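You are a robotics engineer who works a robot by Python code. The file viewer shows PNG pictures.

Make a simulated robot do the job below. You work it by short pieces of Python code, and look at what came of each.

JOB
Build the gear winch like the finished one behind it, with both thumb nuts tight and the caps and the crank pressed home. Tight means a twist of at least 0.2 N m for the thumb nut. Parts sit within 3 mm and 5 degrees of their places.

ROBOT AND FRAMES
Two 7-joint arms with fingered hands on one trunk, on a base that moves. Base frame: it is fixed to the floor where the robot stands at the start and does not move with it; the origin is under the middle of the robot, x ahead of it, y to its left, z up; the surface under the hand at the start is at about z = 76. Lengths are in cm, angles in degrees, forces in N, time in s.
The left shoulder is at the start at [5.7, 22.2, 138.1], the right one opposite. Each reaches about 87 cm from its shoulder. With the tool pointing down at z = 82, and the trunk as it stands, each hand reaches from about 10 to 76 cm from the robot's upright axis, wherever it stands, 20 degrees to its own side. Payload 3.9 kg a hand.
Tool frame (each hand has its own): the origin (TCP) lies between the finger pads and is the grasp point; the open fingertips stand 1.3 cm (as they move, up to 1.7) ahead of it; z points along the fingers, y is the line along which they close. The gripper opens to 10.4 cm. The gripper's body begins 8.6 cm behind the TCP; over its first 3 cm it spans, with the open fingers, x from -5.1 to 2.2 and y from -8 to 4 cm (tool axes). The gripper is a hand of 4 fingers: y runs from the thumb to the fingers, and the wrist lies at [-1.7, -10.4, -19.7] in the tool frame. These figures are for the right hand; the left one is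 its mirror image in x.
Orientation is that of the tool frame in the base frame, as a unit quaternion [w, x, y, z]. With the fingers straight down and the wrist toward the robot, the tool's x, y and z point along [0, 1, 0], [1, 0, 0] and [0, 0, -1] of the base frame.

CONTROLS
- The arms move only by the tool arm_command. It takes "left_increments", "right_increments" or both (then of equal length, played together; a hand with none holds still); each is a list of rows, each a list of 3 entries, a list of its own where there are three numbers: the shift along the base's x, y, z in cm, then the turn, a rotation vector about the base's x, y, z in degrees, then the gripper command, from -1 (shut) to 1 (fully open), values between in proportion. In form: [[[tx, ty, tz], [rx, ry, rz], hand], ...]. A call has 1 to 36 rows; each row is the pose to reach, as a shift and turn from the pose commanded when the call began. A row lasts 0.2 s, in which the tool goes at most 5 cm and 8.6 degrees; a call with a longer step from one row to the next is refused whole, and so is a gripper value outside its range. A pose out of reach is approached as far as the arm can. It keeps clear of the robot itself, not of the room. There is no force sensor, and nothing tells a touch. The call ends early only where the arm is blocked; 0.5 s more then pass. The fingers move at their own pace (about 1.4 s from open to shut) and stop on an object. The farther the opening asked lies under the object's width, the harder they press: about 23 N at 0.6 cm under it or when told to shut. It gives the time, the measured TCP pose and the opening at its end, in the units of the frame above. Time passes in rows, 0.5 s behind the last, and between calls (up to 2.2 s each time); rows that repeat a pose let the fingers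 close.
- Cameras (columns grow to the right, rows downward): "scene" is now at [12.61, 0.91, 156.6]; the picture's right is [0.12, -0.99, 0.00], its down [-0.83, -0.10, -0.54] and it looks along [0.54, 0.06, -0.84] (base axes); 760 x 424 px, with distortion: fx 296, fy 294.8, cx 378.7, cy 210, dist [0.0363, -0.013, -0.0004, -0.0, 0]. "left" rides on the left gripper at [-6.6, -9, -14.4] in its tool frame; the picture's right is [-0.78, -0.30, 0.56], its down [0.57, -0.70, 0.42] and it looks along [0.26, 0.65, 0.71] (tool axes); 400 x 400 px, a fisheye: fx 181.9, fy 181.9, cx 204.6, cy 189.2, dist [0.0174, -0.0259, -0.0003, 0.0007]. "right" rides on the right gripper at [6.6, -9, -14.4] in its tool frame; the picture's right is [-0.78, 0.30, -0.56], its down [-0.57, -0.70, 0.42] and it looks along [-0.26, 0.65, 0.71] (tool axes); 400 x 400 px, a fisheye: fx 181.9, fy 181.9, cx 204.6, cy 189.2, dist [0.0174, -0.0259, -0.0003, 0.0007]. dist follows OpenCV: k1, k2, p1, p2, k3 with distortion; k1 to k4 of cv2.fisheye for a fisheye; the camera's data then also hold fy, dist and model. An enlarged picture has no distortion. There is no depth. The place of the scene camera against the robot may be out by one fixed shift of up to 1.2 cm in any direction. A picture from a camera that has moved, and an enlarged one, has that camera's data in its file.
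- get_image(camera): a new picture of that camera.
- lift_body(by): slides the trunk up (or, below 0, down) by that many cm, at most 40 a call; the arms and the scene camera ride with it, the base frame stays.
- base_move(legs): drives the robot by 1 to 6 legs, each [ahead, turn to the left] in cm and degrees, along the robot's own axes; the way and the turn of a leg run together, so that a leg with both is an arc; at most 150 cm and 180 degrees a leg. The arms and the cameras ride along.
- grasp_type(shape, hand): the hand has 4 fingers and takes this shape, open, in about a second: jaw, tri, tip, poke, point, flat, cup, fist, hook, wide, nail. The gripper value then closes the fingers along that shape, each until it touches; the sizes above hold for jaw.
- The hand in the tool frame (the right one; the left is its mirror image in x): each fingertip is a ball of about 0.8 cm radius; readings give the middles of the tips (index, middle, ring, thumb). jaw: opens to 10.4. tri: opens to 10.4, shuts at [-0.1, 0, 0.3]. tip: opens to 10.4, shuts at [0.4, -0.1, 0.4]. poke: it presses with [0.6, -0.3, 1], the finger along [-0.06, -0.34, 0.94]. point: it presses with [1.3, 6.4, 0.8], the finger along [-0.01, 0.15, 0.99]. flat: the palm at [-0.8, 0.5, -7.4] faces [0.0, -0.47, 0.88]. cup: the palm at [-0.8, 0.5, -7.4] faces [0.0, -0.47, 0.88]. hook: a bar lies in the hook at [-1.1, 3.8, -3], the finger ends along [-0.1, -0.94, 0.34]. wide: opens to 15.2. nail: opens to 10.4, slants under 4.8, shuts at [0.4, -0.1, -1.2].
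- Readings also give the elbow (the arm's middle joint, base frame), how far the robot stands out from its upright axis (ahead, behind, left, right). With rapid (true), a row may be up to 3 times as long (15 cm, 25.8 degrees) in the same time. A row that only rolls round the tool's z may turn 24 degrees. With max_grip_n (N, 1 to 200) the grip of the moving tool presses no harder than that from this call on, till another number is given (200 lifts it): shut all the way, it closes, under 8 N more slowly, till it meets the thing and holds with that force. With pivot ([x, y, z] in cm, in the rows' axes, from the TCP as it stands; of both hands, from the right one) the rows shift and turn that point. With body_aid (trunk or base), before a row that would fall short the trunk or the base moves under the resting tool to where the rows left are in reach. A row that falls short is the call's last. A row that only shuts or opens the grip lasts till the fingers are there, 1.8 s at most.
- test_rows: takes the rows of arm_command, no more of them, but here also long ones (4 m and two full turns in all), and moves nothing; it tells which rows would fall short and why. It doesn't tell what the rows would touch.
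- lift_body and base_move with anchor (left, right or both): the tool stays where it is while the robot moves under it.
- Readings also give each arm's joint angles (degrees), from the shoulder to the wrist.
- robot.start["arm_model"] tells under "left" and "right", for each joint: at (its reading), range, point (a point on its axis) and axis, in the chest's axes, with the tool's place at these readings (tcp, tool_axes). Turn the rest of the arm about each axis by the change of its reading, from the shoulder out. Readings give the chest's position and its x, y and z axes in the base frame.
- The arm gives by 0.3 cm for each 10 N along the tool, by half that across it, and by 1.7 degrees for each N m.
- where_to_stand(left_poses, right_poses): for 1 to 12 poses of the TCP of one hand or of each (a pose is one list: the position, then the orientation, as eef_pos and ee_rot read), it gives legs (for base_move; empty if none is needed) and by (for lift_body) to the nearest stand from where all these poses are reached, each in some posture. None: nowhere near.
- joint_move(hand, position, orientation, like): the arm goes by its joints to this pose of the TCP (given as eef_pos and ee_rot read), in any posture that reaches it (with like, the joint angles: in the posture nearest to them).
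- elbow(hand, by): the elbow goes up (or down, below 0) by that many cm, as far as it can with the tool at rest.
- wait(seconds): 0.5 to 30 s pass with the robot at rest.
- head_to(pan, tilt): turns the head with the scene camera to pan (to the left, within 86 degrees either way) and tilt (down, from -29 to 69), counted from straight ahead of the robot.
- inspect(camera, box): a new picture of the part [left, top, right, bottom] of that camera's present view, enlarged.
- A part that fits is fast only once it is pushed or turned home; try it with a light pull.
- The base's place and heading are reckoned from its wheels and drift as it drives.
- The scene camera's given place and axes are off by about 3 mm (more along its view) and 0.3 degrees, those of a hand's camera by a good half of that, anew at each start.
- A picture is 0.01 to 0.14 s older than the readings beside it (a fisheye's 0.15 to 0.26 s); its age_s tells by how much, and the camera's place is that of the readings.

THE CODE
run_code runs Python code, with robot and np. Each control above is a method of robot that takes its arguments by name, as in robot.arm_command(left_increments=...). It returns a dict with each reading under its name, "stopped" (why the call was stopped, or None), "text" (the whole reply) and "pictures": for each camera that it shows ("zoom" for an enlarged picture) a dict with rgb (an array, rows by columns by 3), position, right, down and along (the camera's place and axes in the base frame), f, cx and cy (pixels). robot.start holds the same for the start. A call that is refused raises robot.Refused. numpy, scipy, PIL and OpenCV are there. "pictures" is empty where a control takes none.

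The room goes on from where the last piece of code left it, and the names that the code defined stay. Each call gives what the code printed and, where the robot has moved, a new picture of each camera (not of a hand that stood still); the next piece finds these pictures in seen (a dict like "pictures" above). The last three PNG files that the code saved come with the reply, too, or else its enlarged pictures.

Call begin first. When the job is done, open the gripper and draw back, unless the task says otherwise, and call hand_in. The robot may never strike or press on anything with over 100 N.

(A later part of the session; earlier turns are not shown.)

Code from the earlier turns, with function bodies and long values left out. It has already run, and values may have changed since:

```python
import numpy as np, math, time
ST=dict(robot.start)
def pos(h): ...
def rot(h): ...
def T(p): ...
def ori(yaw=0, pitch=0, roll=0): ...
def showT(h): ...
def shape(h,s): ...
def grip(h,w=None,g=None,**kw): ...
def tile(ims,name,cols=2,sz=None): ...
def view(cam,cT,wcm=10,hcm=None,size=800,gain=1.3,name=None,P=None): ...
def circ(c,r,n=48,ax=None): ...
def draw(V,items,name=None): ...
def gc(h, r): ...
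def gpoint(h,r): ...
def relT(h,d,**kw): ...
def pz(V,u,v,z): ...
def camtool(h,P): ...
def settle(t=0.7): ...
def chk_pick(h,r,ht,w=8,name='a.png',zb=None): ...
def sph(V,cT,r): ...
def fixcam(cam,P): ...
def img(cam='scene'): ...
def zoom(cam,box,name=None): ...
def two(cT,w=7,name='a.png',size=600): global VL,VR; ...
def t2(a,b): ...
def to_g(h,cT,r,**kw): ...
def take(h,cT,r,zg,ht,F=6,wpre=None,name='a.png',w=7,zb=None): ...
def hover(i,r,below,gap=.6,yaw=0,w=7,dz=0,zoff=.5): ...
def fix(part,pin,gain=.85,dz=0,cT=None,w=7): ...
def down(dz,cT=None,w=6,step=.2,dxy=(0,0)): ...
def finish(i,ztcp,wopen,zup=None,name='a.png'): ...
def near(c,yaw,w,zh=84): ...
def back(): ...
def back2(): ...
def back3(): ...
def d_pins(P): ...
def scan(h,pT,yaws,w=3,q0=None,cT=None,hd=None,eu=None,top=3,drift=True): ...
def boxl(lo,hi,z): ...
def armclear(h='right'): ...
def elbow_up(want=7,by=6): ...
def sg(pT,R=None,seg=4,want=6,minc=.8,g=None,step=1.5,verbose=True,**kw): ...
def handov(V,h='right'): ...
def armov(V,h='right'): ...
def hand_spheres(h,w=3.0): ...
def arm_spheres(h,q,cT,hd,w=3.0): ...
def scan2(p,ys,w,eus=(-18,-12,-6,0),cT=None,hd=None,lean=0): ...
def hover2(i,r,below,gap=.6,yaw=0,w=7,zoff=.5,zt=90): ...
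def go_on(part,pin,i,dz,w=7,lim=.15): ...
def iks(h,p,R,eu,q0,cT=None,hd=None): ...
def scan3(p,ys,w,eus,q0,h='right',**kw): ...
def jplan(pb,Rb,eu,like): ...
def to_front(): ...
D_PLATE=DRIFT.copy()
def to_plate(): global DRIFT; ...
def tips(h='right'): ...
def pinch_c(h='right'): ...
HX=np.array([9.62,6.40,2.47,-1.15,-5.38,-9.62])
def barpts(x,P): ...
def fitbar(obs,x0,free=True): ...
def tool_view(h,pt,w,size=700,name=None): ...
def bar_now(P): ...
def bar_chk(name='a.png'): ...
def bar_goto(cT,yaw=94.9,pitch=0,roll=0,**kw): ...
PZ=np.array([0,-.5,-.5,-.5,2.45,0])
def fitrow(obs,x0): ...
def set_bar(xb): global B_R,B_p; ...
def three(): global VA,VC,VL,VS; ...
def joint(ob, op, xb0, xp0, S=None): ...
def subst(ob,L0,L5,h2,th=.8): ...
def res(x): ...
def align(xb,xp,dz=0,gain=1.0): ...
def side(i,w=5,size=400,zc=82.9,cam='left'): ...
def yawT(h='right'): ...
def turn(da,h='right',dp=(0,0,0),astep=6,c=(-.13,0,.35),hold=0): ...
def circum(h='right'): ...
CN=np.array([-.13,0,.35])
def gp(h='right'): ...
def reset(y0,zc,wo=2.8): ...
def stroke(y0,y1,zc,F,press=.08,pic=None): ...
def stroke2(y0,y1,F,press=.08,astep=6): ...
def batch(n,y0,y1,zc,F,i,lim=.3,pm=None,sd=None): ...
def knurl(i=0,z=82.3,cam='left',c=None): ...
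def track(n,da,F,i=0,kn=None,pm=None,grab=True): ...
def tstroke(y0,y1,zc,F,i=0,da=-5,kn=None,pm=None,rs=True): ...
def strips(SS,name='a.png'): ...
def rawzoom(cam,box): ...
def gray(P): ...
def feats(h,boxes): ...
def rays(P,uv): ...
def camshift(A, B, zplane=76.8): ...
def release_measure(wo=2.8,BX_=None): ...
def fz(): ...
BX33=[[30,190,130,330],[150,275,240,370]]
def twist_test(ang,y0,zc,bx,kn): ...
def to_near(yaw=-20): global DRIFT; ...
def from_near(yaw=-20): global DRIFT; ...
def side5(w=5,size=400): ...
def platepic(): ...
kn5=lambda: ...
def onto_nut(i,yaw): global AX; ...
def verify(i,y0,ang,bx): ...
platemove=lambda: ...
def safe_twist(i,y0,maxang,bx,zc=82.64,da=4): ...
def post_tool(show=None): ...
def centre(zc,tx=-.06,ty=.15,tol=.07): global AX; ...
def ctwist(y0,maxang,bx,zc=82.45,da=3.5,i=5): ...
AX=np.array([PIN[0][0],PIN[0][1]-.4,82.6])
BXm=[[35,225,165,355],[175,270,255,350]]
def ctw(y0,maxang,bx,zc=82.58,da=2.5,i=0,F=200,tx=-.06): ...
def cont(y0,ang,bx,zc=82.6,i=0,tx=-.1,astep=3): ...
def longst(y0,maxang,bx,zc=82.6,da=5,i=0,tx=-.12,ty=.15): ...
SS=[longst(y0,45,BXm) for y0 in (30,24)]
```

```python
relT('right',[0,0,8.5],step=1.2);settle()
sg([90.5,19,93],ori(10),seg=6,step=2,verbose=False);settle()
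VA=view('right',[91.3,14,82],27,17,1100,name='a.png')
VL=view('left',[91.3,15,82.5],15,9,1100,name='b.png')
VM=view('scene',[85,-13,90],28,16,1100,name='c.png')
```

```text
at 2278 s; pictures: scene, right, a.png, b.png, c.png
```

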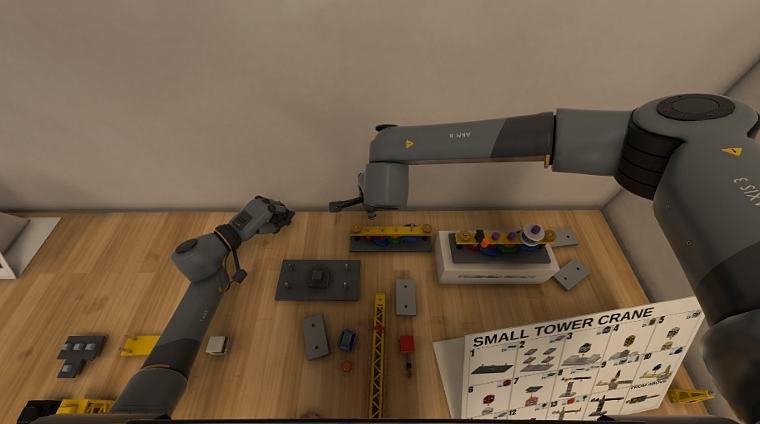

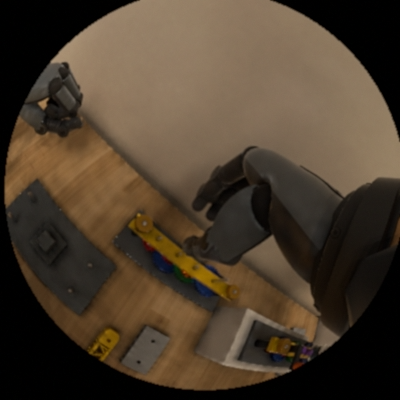

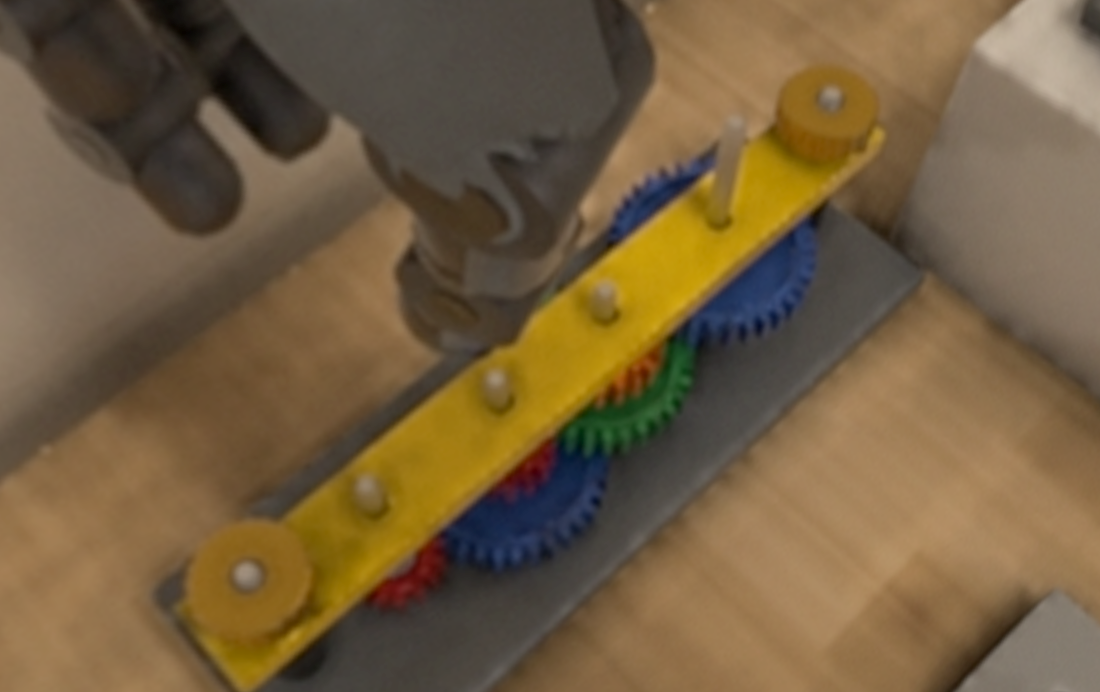

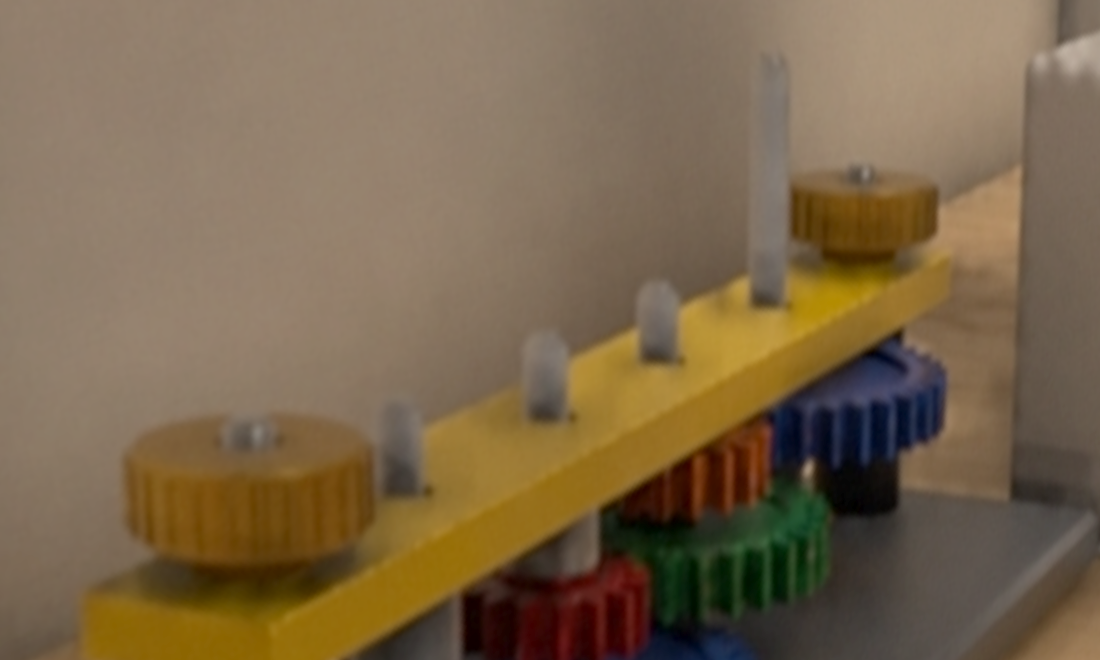

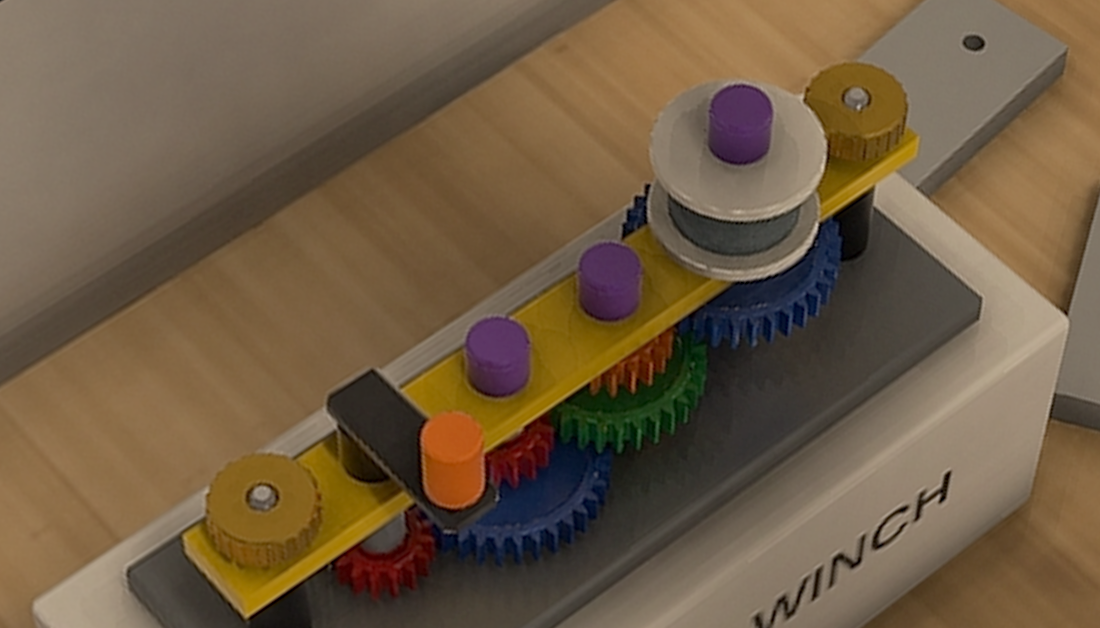

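```python
obp=[(VA,[HX[0],0,0],(246,573)),(VA,[HX[1],0,-.5],(364,484)),(VA,[HX[2],0,-.5],(495,378)),(VA,[HX[3],0,-.5],(604,290)),(VA,[HX[4],0,2.45],(736,123)),(VA,[HX[5],0,0],(831,93)),
(VL,[HX[0],0,0],(250,420)),(VL,[HX[1],0,-.5],(401,402)),(VL,[HX[2],0,-.5],(545,335)),(VL,[HX[3],0,-.5],(658,283)),(VL,[HX[4],0,2.45],(772,56)),(VL,[HX[5],0,0],(862,167))]
xp=fitrow(obp,[91,13,83.1,93])
PIN=np.array([barpts(xp,[HX[i],0,PZ[i]]) for i in range(6)]);print(PIN)
grip('right',3.0,max_grip_n=8)
to_front();DRIFT=np.array([0,1.1,0]) if len(D_PLATE)==3 else np.array([0,1.1])
sg([41.4,-29.6,92],ori(-80),seg=6,step=2.5,verbose=False);sg([41.3,-29.6,84],ori(-80),seg=5,step=2);settle();showT('right')
V=view('right',[40.3,-34,77.2],18,18,900,name='a.png')
```

```text
row [91.07 13.26 83.11 90.65] rms 5.49 [ 5.  4.  9.  5.  8.  5.  8.  4. 10.  0.  9.  5. -4. -1. -6. -3. -3. -1. -5.  2. -6. -4. -7.  1.]
[[90.96 22.88 83.11]
 [91.   19.66 82.61]
 [91.05 15.73 82.61]
 [91.09 12.11 82.61]
 [91.13  7.88 85.56]
 [91.18  3.64 83.11]]
[14.55 15.45  1.  ]
right T [ 65.99 -12.03 112.07] ypr [-59.92   0.31  -0.48] open 2.82 J [75.7, 79.1, -79.2, 112.6, -120.3, 92.1, -67.4] elbowT [ 40.12 -30.27 141.96] chestT [ 14.38  15.68 136.66]
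arm-sheet [24.9, 25.7, 26.8, 28.2] [(11.7, 'rwall', 'elbow'), (13.0, 'sheet', 'hand0'), (28.0, 'tower', 'hand1')]
arm-sheet [27.6, 27.3, 27.2] [(12.4, 'rwall', 'elbow'), (18.4, 'sheet', 'hand0'), (20.8, 'tower', 'hand0')]
right T [ 42.91 -33.79 104.28] ypr [-84.87  -0.11   0.01] open 2.82 J [57.2, 125.3, -95.4, 132.2, -129.1, 65.7, -54.6] elbowT [ 18.79 -32.38 149.02] chestT [ 14.65  15.58 136.7 ]
arm-sheet [16.1, 14.2] [(9.8, 'sheet', 'hand0'), (10.4, 'rwall', 'elbow'), (10.5, 'stand', 'hand0')]
right T [ 41.34 -29.59  84.06] ypr [-79.65   0.45  -0.08] open 2.82 J [43.8, 85.2, -105.4, 112.6, -153.5, 65.4, -23.9] elbowT [ 32.58 -34.18 134.36] chestT [ 14.64  15.67 136.26]
at 2301 s; pictures: scene, right, left, a.png
```

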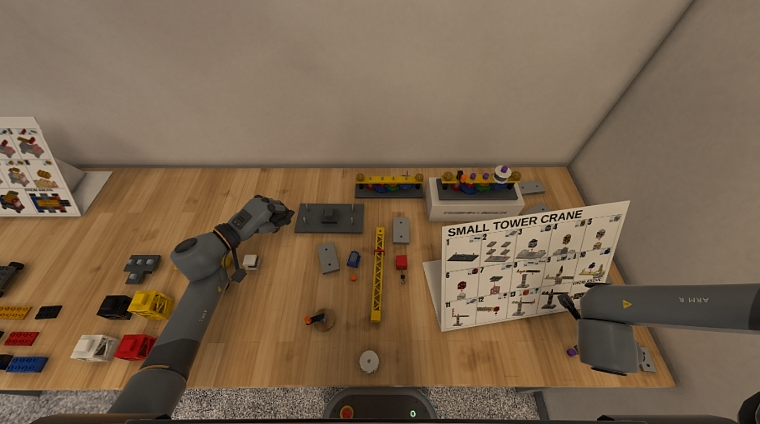

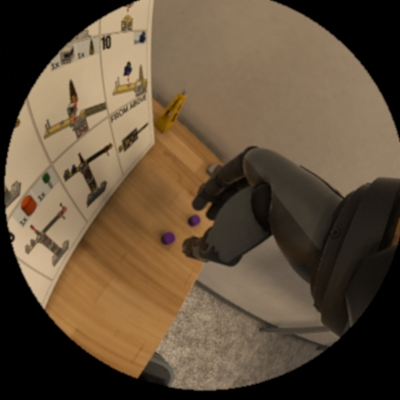

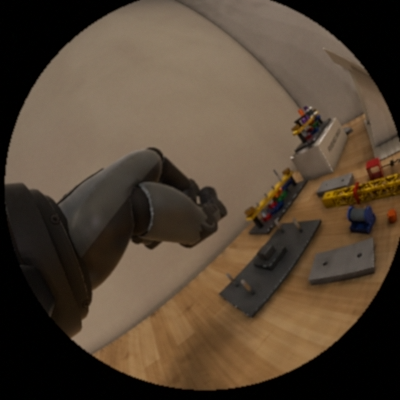

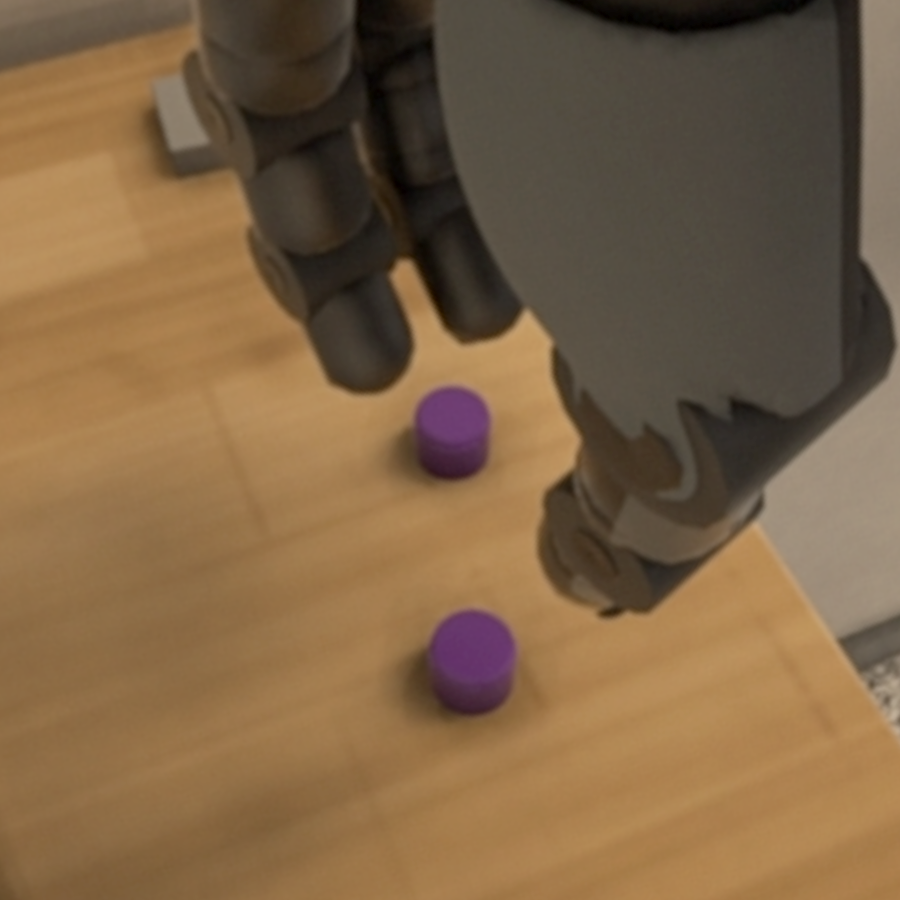

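```python
CA=pz(V,473,646,77.3);CB=pz(V,452,414,77.3);print(CA,CB)
grip('right',2.6)
R=ori(-70);sg(np.array([CA[0],CA[1],81])-T(R.apply(CN)),R,seg=6,step=1.2);settle()
to_g('right',[CA[0],CA[1],78.6],.78,step=.8);settle();showT('right')
V=chk_pick('right',.78,1.3,7)
```

```text
[ 41.53 -29.73  77.3 ] [ 39.95 -34.74  77.3 ]
arm-sheet [13.9] [(7.8, 'sheet', 'hand0'), (8.6, 'stand', 'hand0'), (10.8, 'rwall', 'elbow')]
right T [ 41.85 -29.63  79.01] ypr [-70.14  -0.14  -0.08] open 2.53 J [39.7, 77.5, -106.3, 104.1, -162.2, 60.4, -24.4] elbowT [ 33.9  -32.92 130.89] chestT [ 14.65  15.66 136.26]
gpoint [ 41.76 -29.82  78.66] px [399.5  374.33]
at 2305 s; pictures: scene, right, a.png
```

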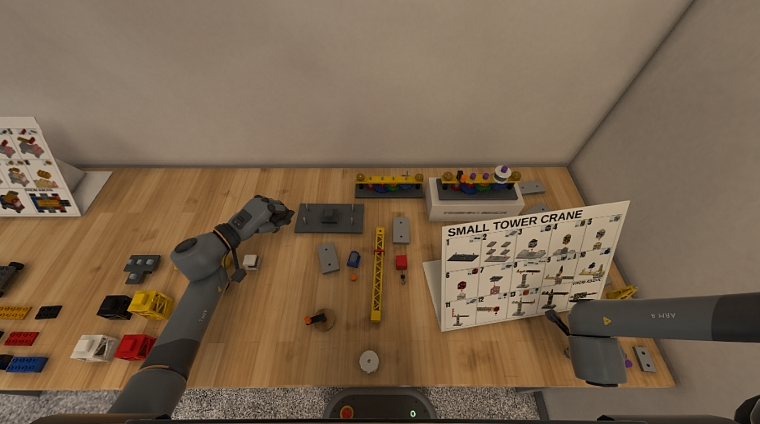

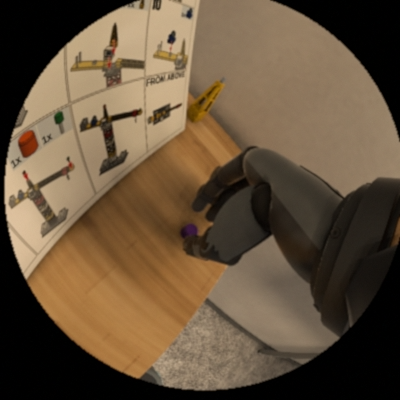

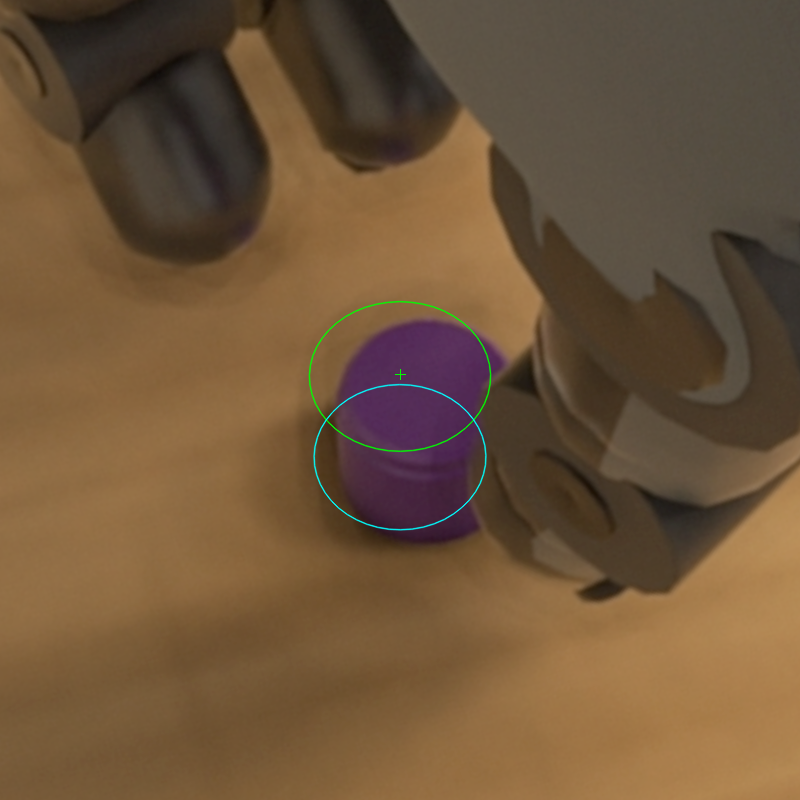

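```python
CA=pz(V,427,392,77.3);print(CA)
take('right',CA,.78,76.97,1.3,F=7,wpre=2.2,name='a.png',w=6)
relT('right',[0,0,3],step=.7);settle();print(ST['right_opening'],ST['right_fingertips']);showT('right')
view('right',gpoint('right',.78),6,6,600,name='b.png');
```

```text
[ 41.58 -29.58  77.3 ]
residual [ 0.15  0.19 -0.04]
residual [ 0.18 -0.15  0.08]
gpoint [ 41.4  -29.43  76.89] px [399.5  367.72]
open 0.74 [[0.84, 1.1, 0.46], [-1.11, 0.98, 0.39], [-2.98, -0.69, -6.23], [-0.03, -1.23, 0.14]]
gpoint [ 41.39 -29.43  76.88] px [399.5  367.71]
0.75 [[0.84, 1.1, 0.46], [-1.11, 0.98, 0.39], [-2.98, -0.41, -6.51], [-0.03, -1.23, 0.14]]
right T [ 41.69 -29.33  80.37] ypr [-70.14  -0.14  -0.08] open 0.75 J [40.4, 79.7, -105.9, 107.2, -161.8, 61.6, -25.2] elbowT [ 33.24 -33.14 132.07] chestT [ 14.64  15.67 136.26]
at 2312 s; pictures: scene, right, a.png, b.png
```

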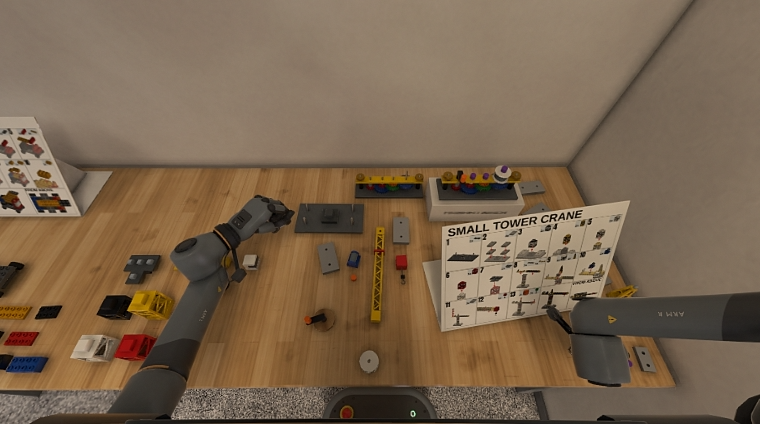

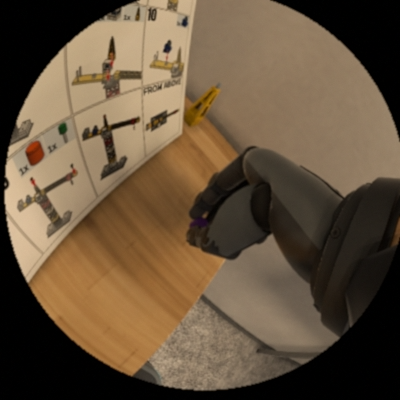

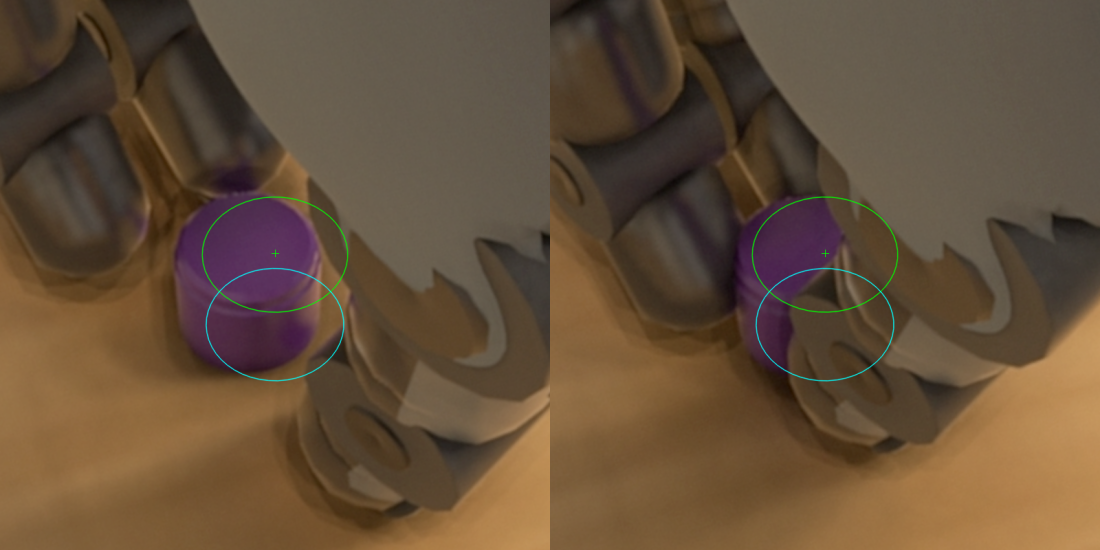

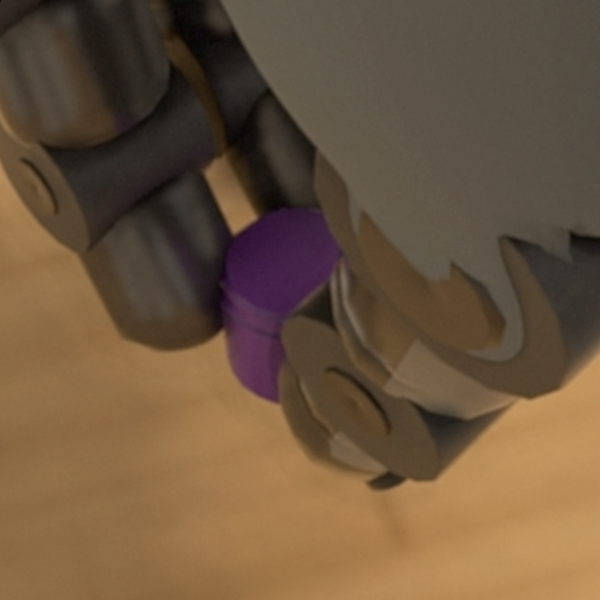

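```python
sg([42,-31,92],ori(-80),seg=6,step=2.2,verbose=False)
to_plate();print(ST['right_opening'])
hover2(3,.78,0.95,gap=.7,yaw=10,w=6,zoff=.6,zt=92)
```

```text
arm-sheet [27.3, 26.1, 25.1, 24.6] [(7.7, 'sheet', 'hand1'), (14.4, 'rwall', 'elbow'), (20.8, 'model', 'hand0')]
[35.99 16.04  1.3 ]
left T [91.56 41.   86.51] ypr [-38.42  45.09   0.18] open 0.0 J [-1.5, 18.6, 0.1, 65.5, -58.0, 49.0, 64.0] elbowT [ 44.37  47.96 103.96] chestT [ 35.71  15.91 131.7 ]
arm-sheet [24.7, 23.0, 22.1] [(9.8, 'model', 'hand1'), (11.0, 'back', 'hand5'), (14.6, 'ped', 'hand1')]
0.62
right T [90.9  12.31 84.69] ypr [ 9.83 -0.07  0.09] open 0.62 J [65.9, 40.8, -91.9, 87.1, -146.1, 47.1, -99.7] elbowT [ 70.69 -17.04 124.64] chestT [ 35.77  15.92 131.79]
[(7.9, 'back', 'hand9'), (8.6, 'ped', 'hand11'), (10.2, 'model', 'hand16')]
cams [74.41 46.27 90.36] [81.04 17.   99.15]
at 2336 s; pictures: scene, right, left, a.png
```

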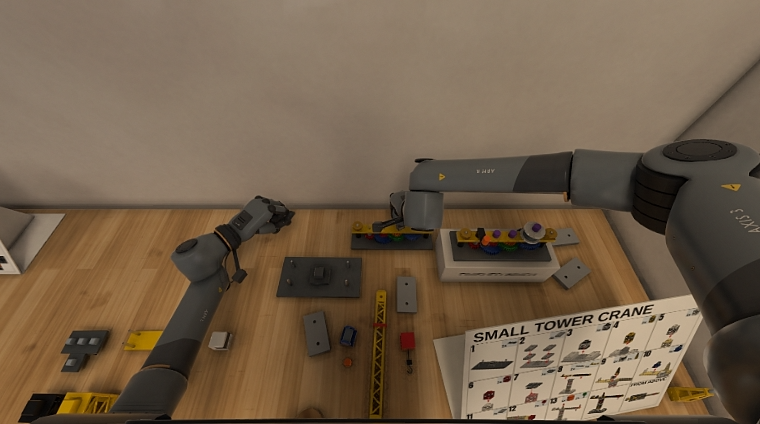

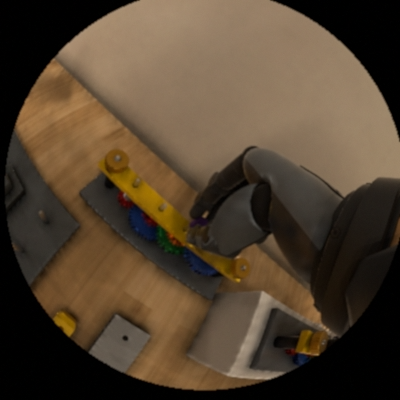

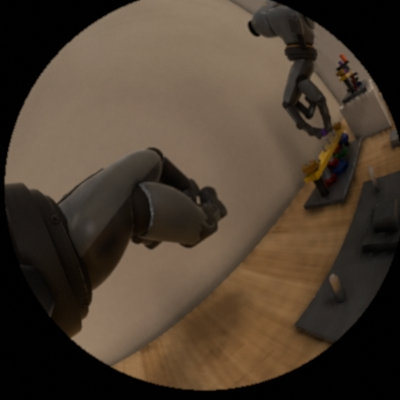

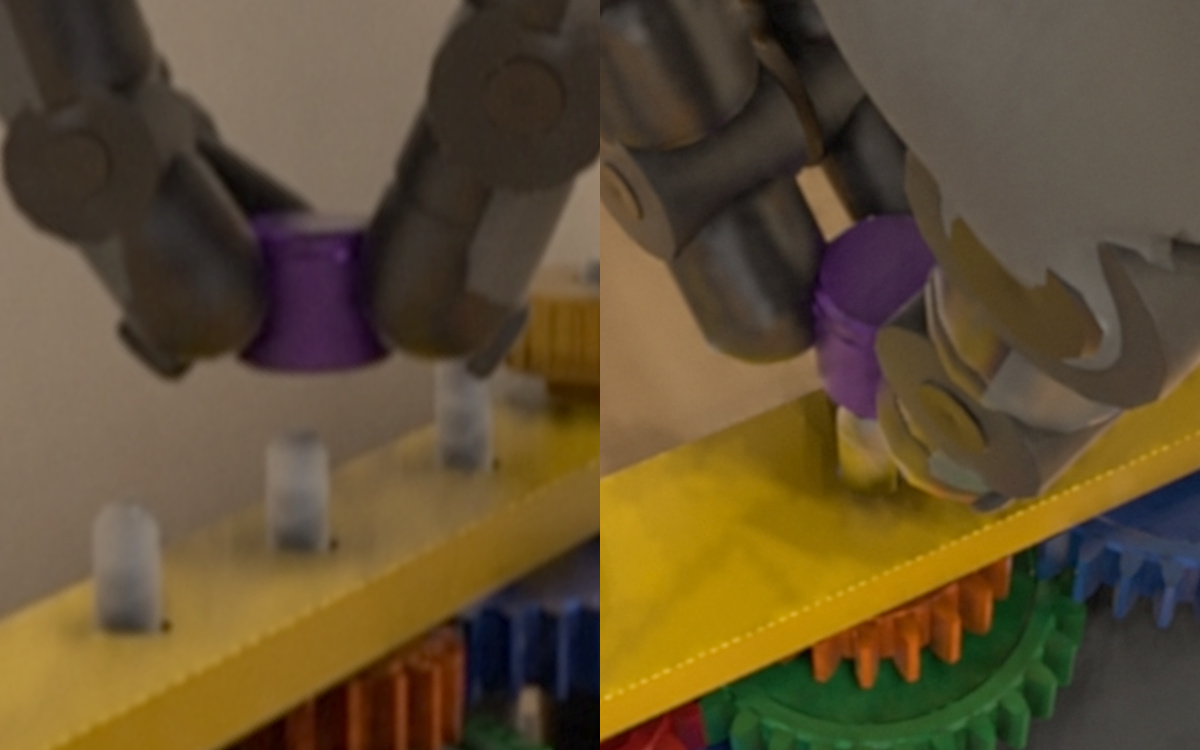

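```python
top,e1=t2((312,222),(893,278));pb,e2=t2((299,545),(868,474));print(top,e1,pb,e2)
fix(top,pb,gain=.9,dz=-.3,cT=PIN[3]+[0,0,.3],w=5)
```

```text
[91.   12.15 84.8 ] 0.08 [91.01 12.46 81.58] 0.08
offset [0.  0.3 0. ]
moved [ 0.07  0.1  -0.36]
cams [74.41 46.27 90.36] [80.95 17.2  98.95]
at 2338 s; pictures: scene, a.png
```

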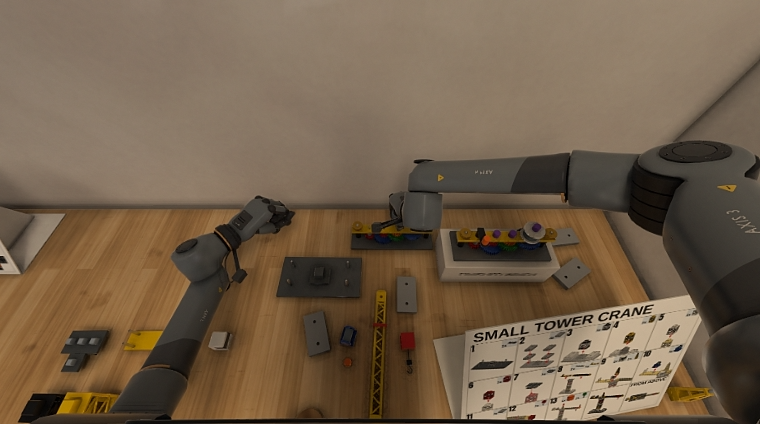

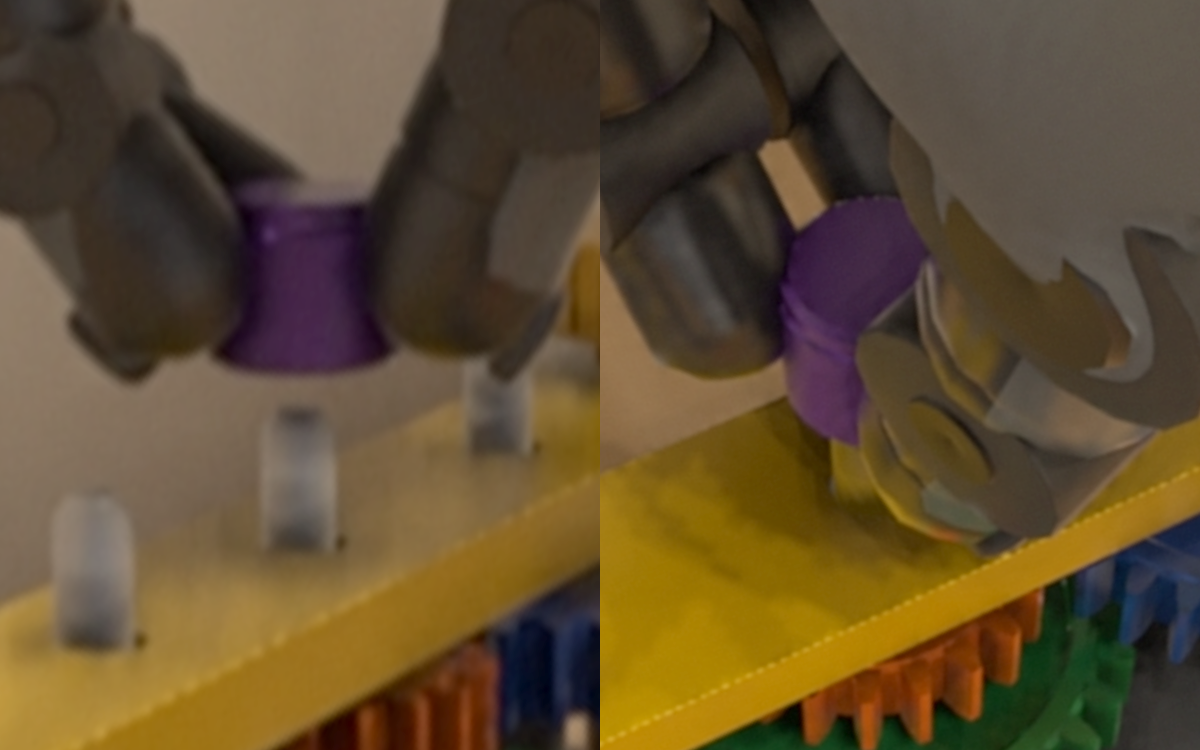

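```python
def sidep(i,w=5,size=400,zc=82.6): return view('left',[PIN[i][0],PIN[i][1],zc],w,w,size)
def lower(i,steps,dxy=(0,0),zc=82.6,w=5):
    Vs=[];z0=T(pos('right'))[2];tot=0
    for dz in steps:
        relT('right',[dxy[0] if tot==0 else 0,dxy[1] if tot==0 else 0,-dz],step=.12);tot+=dz;settle();print(round(tot,2),round(T(pos('right'))[2]-z0,2),T(pos('right')),ST['right_opening']);Vs.append(sidep(i,w,zc=zc))
    tile(Vs,'a.png',len(Vs),400)
relT('right',[0,.08,0],nmin=2)
lower(3,(.75,.4,.35))
```

```text
0.75 -0.75 [90.78 12.74 83.65] 0.64
1.15 -1.14 [90.89 12.57 83.26] 0.64
1.5 -1.34 [91.03 12.65 83.06] 0.63
at 2344 s; pictures: scene, right, a.png
```

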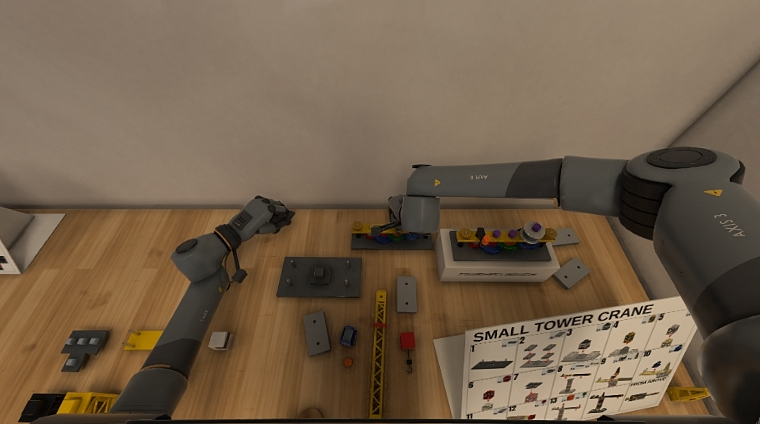

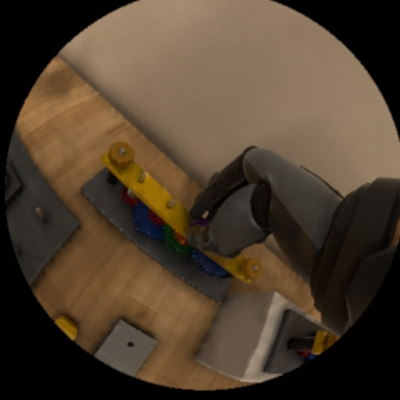

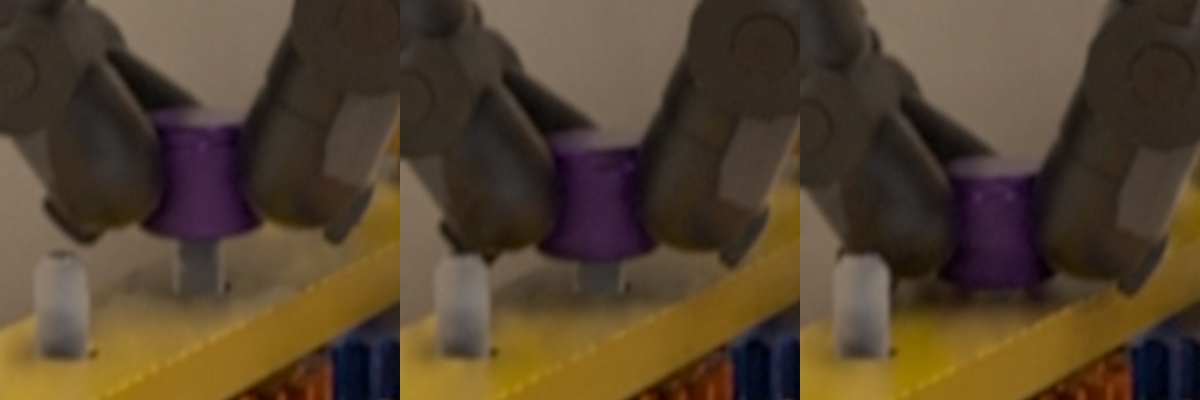

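```python
grip('right',g=-1,max_grip_n=15);settle()
V0=sidep(3,3.5,500,82.2)
relT('right',[0,0,-.45],step=.1);settle();print(T(pos('right')),ST['right_opening']);V1=sidep(3,3.5,500,82.2)
relT('right',[0,0,.45],step=.15);grip('right',2.4);settle();V2=sidep(3,3.5,500,82.2)
tile([V0,V1,V2],'a.png',3,500)
relT('right',[0,0,10],step=1.5);settle()
shape('right','poke');grip('right',g=-1,max_grip_n=200);settle();print(ST['right_fingertips'],ST['right_opening'])
view('left',T(pos('right'))+[0,0,2],14,14,700,name='b.png');
```

```text
[90.97 12.61 82.84] 0.01
[[0.63, 0.02, 0.29], [-1.09, -0.24, -4.61], [-2.96, -0.74, -5.45], [0.69, -0.35, -3.99]] 0.01
at 2356 s; pictures: scene, right, a.png, b.png
```

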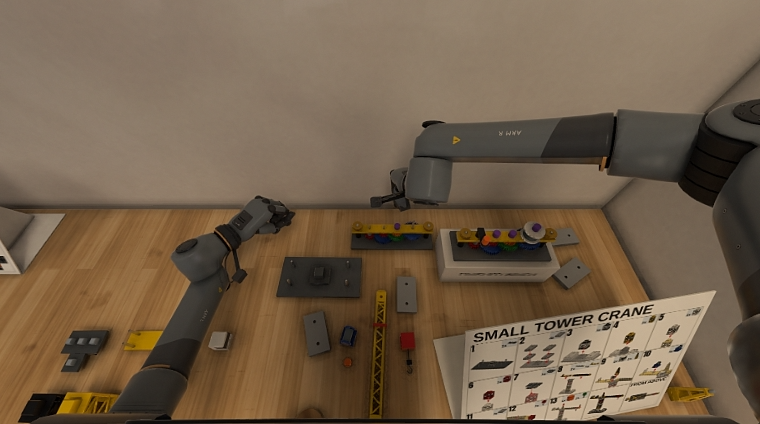

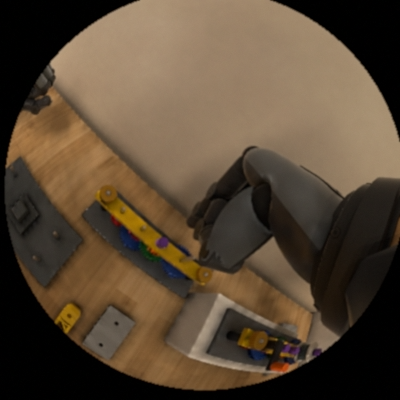

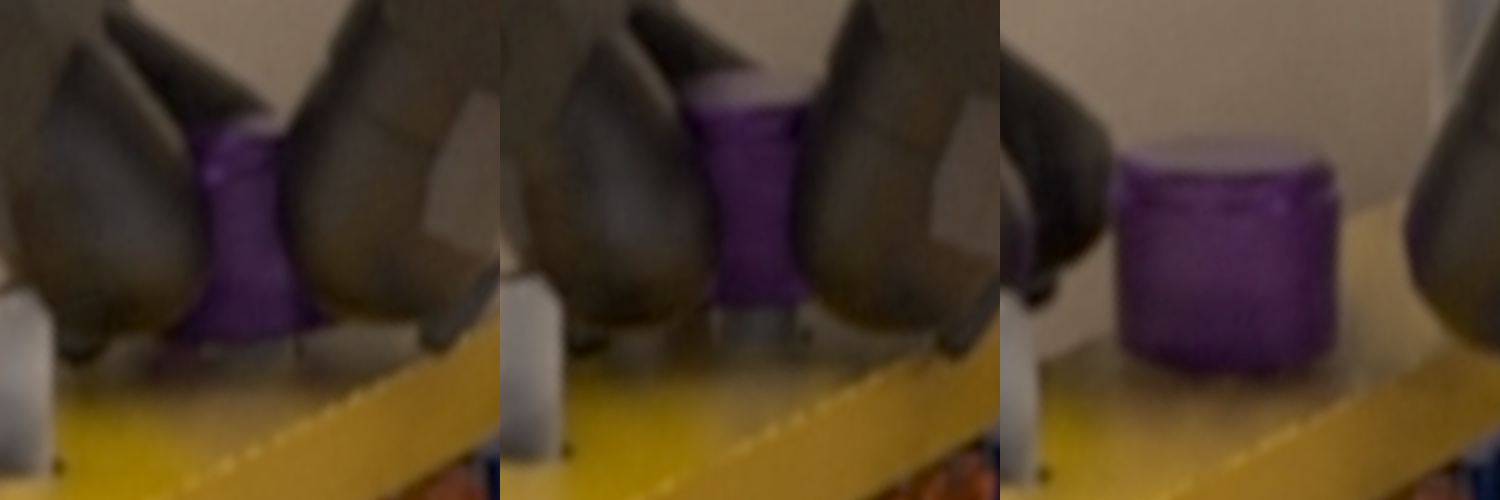

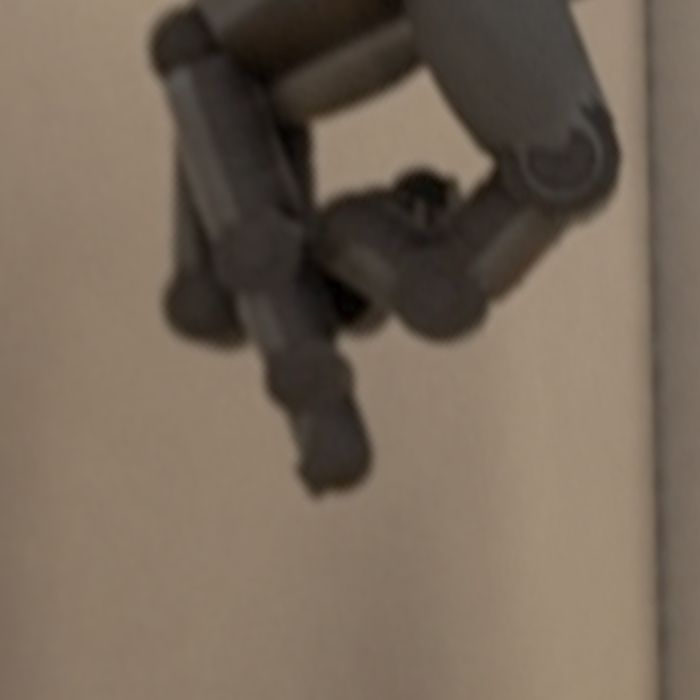

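```python
PK=np.array([.63,.15,1.15])
def pk(): return T(pos('right')+rot('right').apply(PK))
def poke_to(cT,yaw,gap=.5,w=5):
    R=ori(yaw);tg=np.array(cT)+[0,0,gap]
    sg(tg+[0,0,5]-T(R.apply(PK)),R,seg=6,step=2,verbose=False);settle()
    relT('right',tg+[0,0,1]-pk(),step=1);settle();relT('right',tg-pk(),step=.4);settle();print(pk())
    two(cT,w)
C3=np.array([91.01,12.46,82.95])
poke_to(C3,20)
```

```text
[90.93 12.37 83.34]
cams [74.48 46.28 90.32] [80.47 14.67 98.96]
at 2361 s; pictures: scene, right, a.png
```

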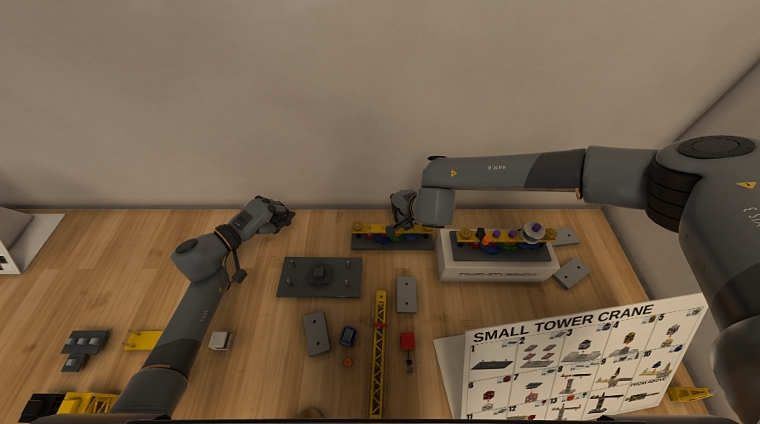

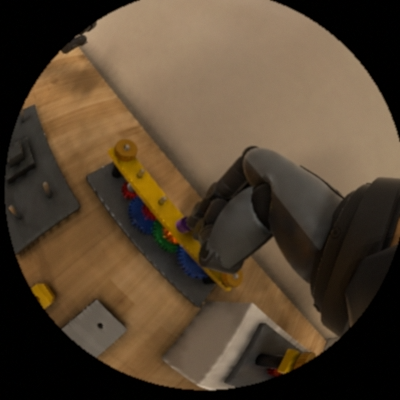

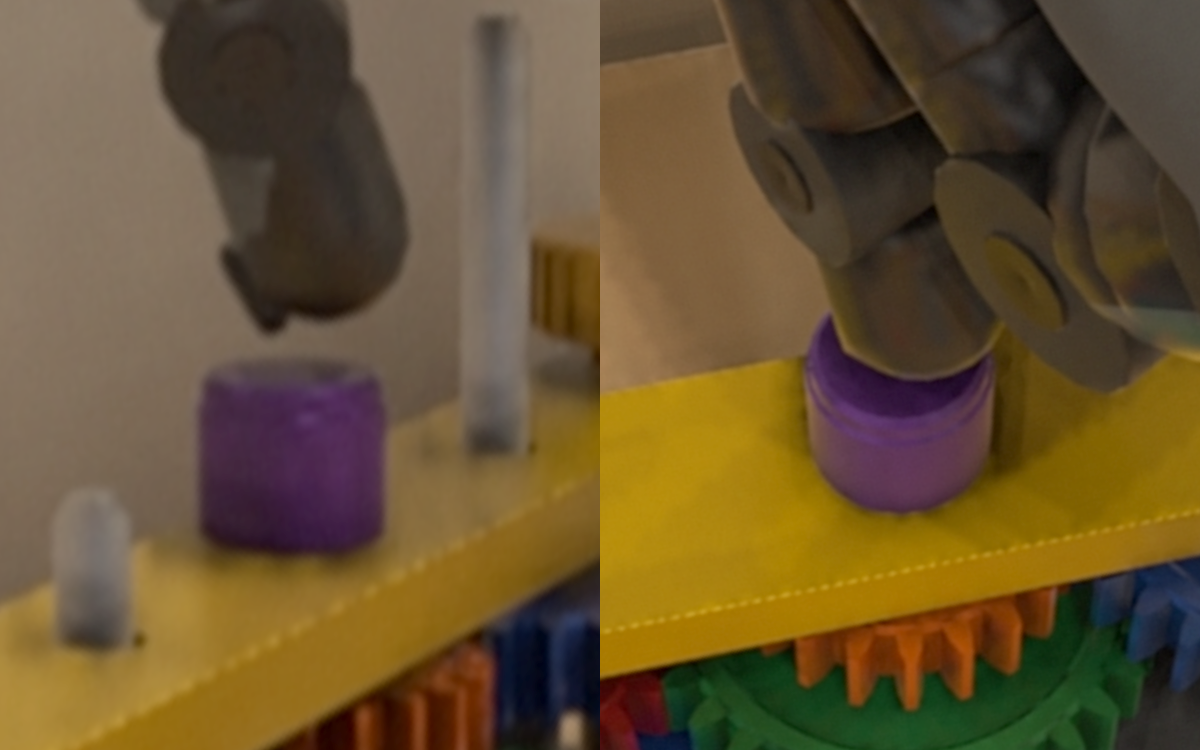

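```python
def press(cT,steps,dxy=(0,0),w=4,back=1.0):
    sv=lambda:view('left',np.array(cT)+[0,0,-.2],w,w,400)
    Vs=[sv()];z0=T(pos('right'))[2];tot=0
    for dz in steps:
        relT('right',[dxy[0] if tot==0 else 0,dxy[1] if tot==0 else 0,-dz],step=.12);tot+=dz;settle();print(round(tot,2),round(T(pos('right'))[2]-z0,2),pk(),ST['right_fingertips'][0]);Vs.append(sv())
    relT('right',[0,0,tot+back-.35],step=.4);settle();Vs.append(sv())
    tile(Vs,'a.png',3,400);return Vs
Vs=press(C3,(.55,.3,.3,.3),dxy=(0,.08))
```

```text
0.55 -0.28 [91.11 12.41 83.06] [0.68, -0.2, 0.27]
0.85 -0.25 [91.09 12.49 83.09] [0.68, -0.2, 0.27]
1.15 -0.46 [91.26 12.61 82.88] [0.61, -0.25, 0.2]
1.45 -0.57 [91.22 12.66 82.77] [0.63, -0.39, 0.22]
at 2371 s; pictures: scene, right, a.png
```

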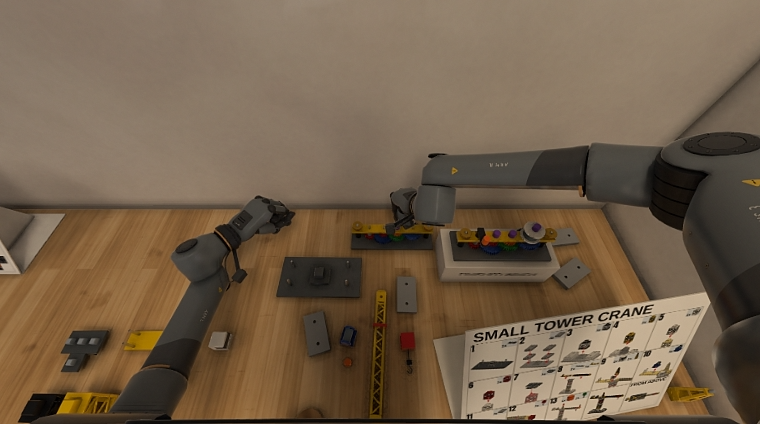

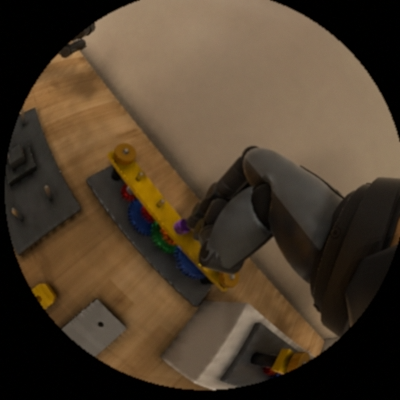

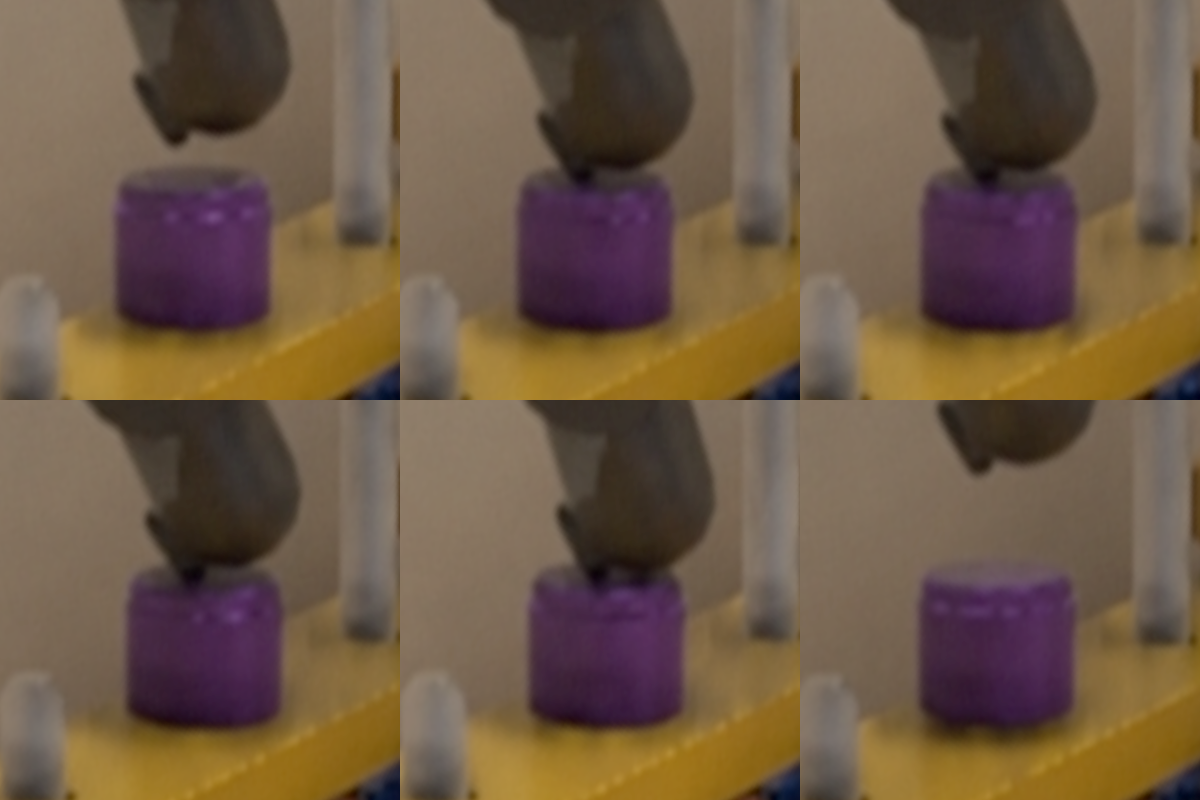

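```python
relT('right',[0,0,8],step=1.5);settle()
A=view('left',[85,-13,91.5],12,8,1100,name='a.png');print(T(A['position']))
B=view('left',[91,13,82.5],12,8,1100,name='b.png')
Cc=view('scene',[91.3,12.5,82],9,6,700);D=view('scene',[85,-14,90.6],9,6,700);tile([Cc,D],'c.png',2,700)
```

```text
[74.49 46.31 90.27]
at 2373 s; pictures: scene, right, a.png, b.png, c.png
```

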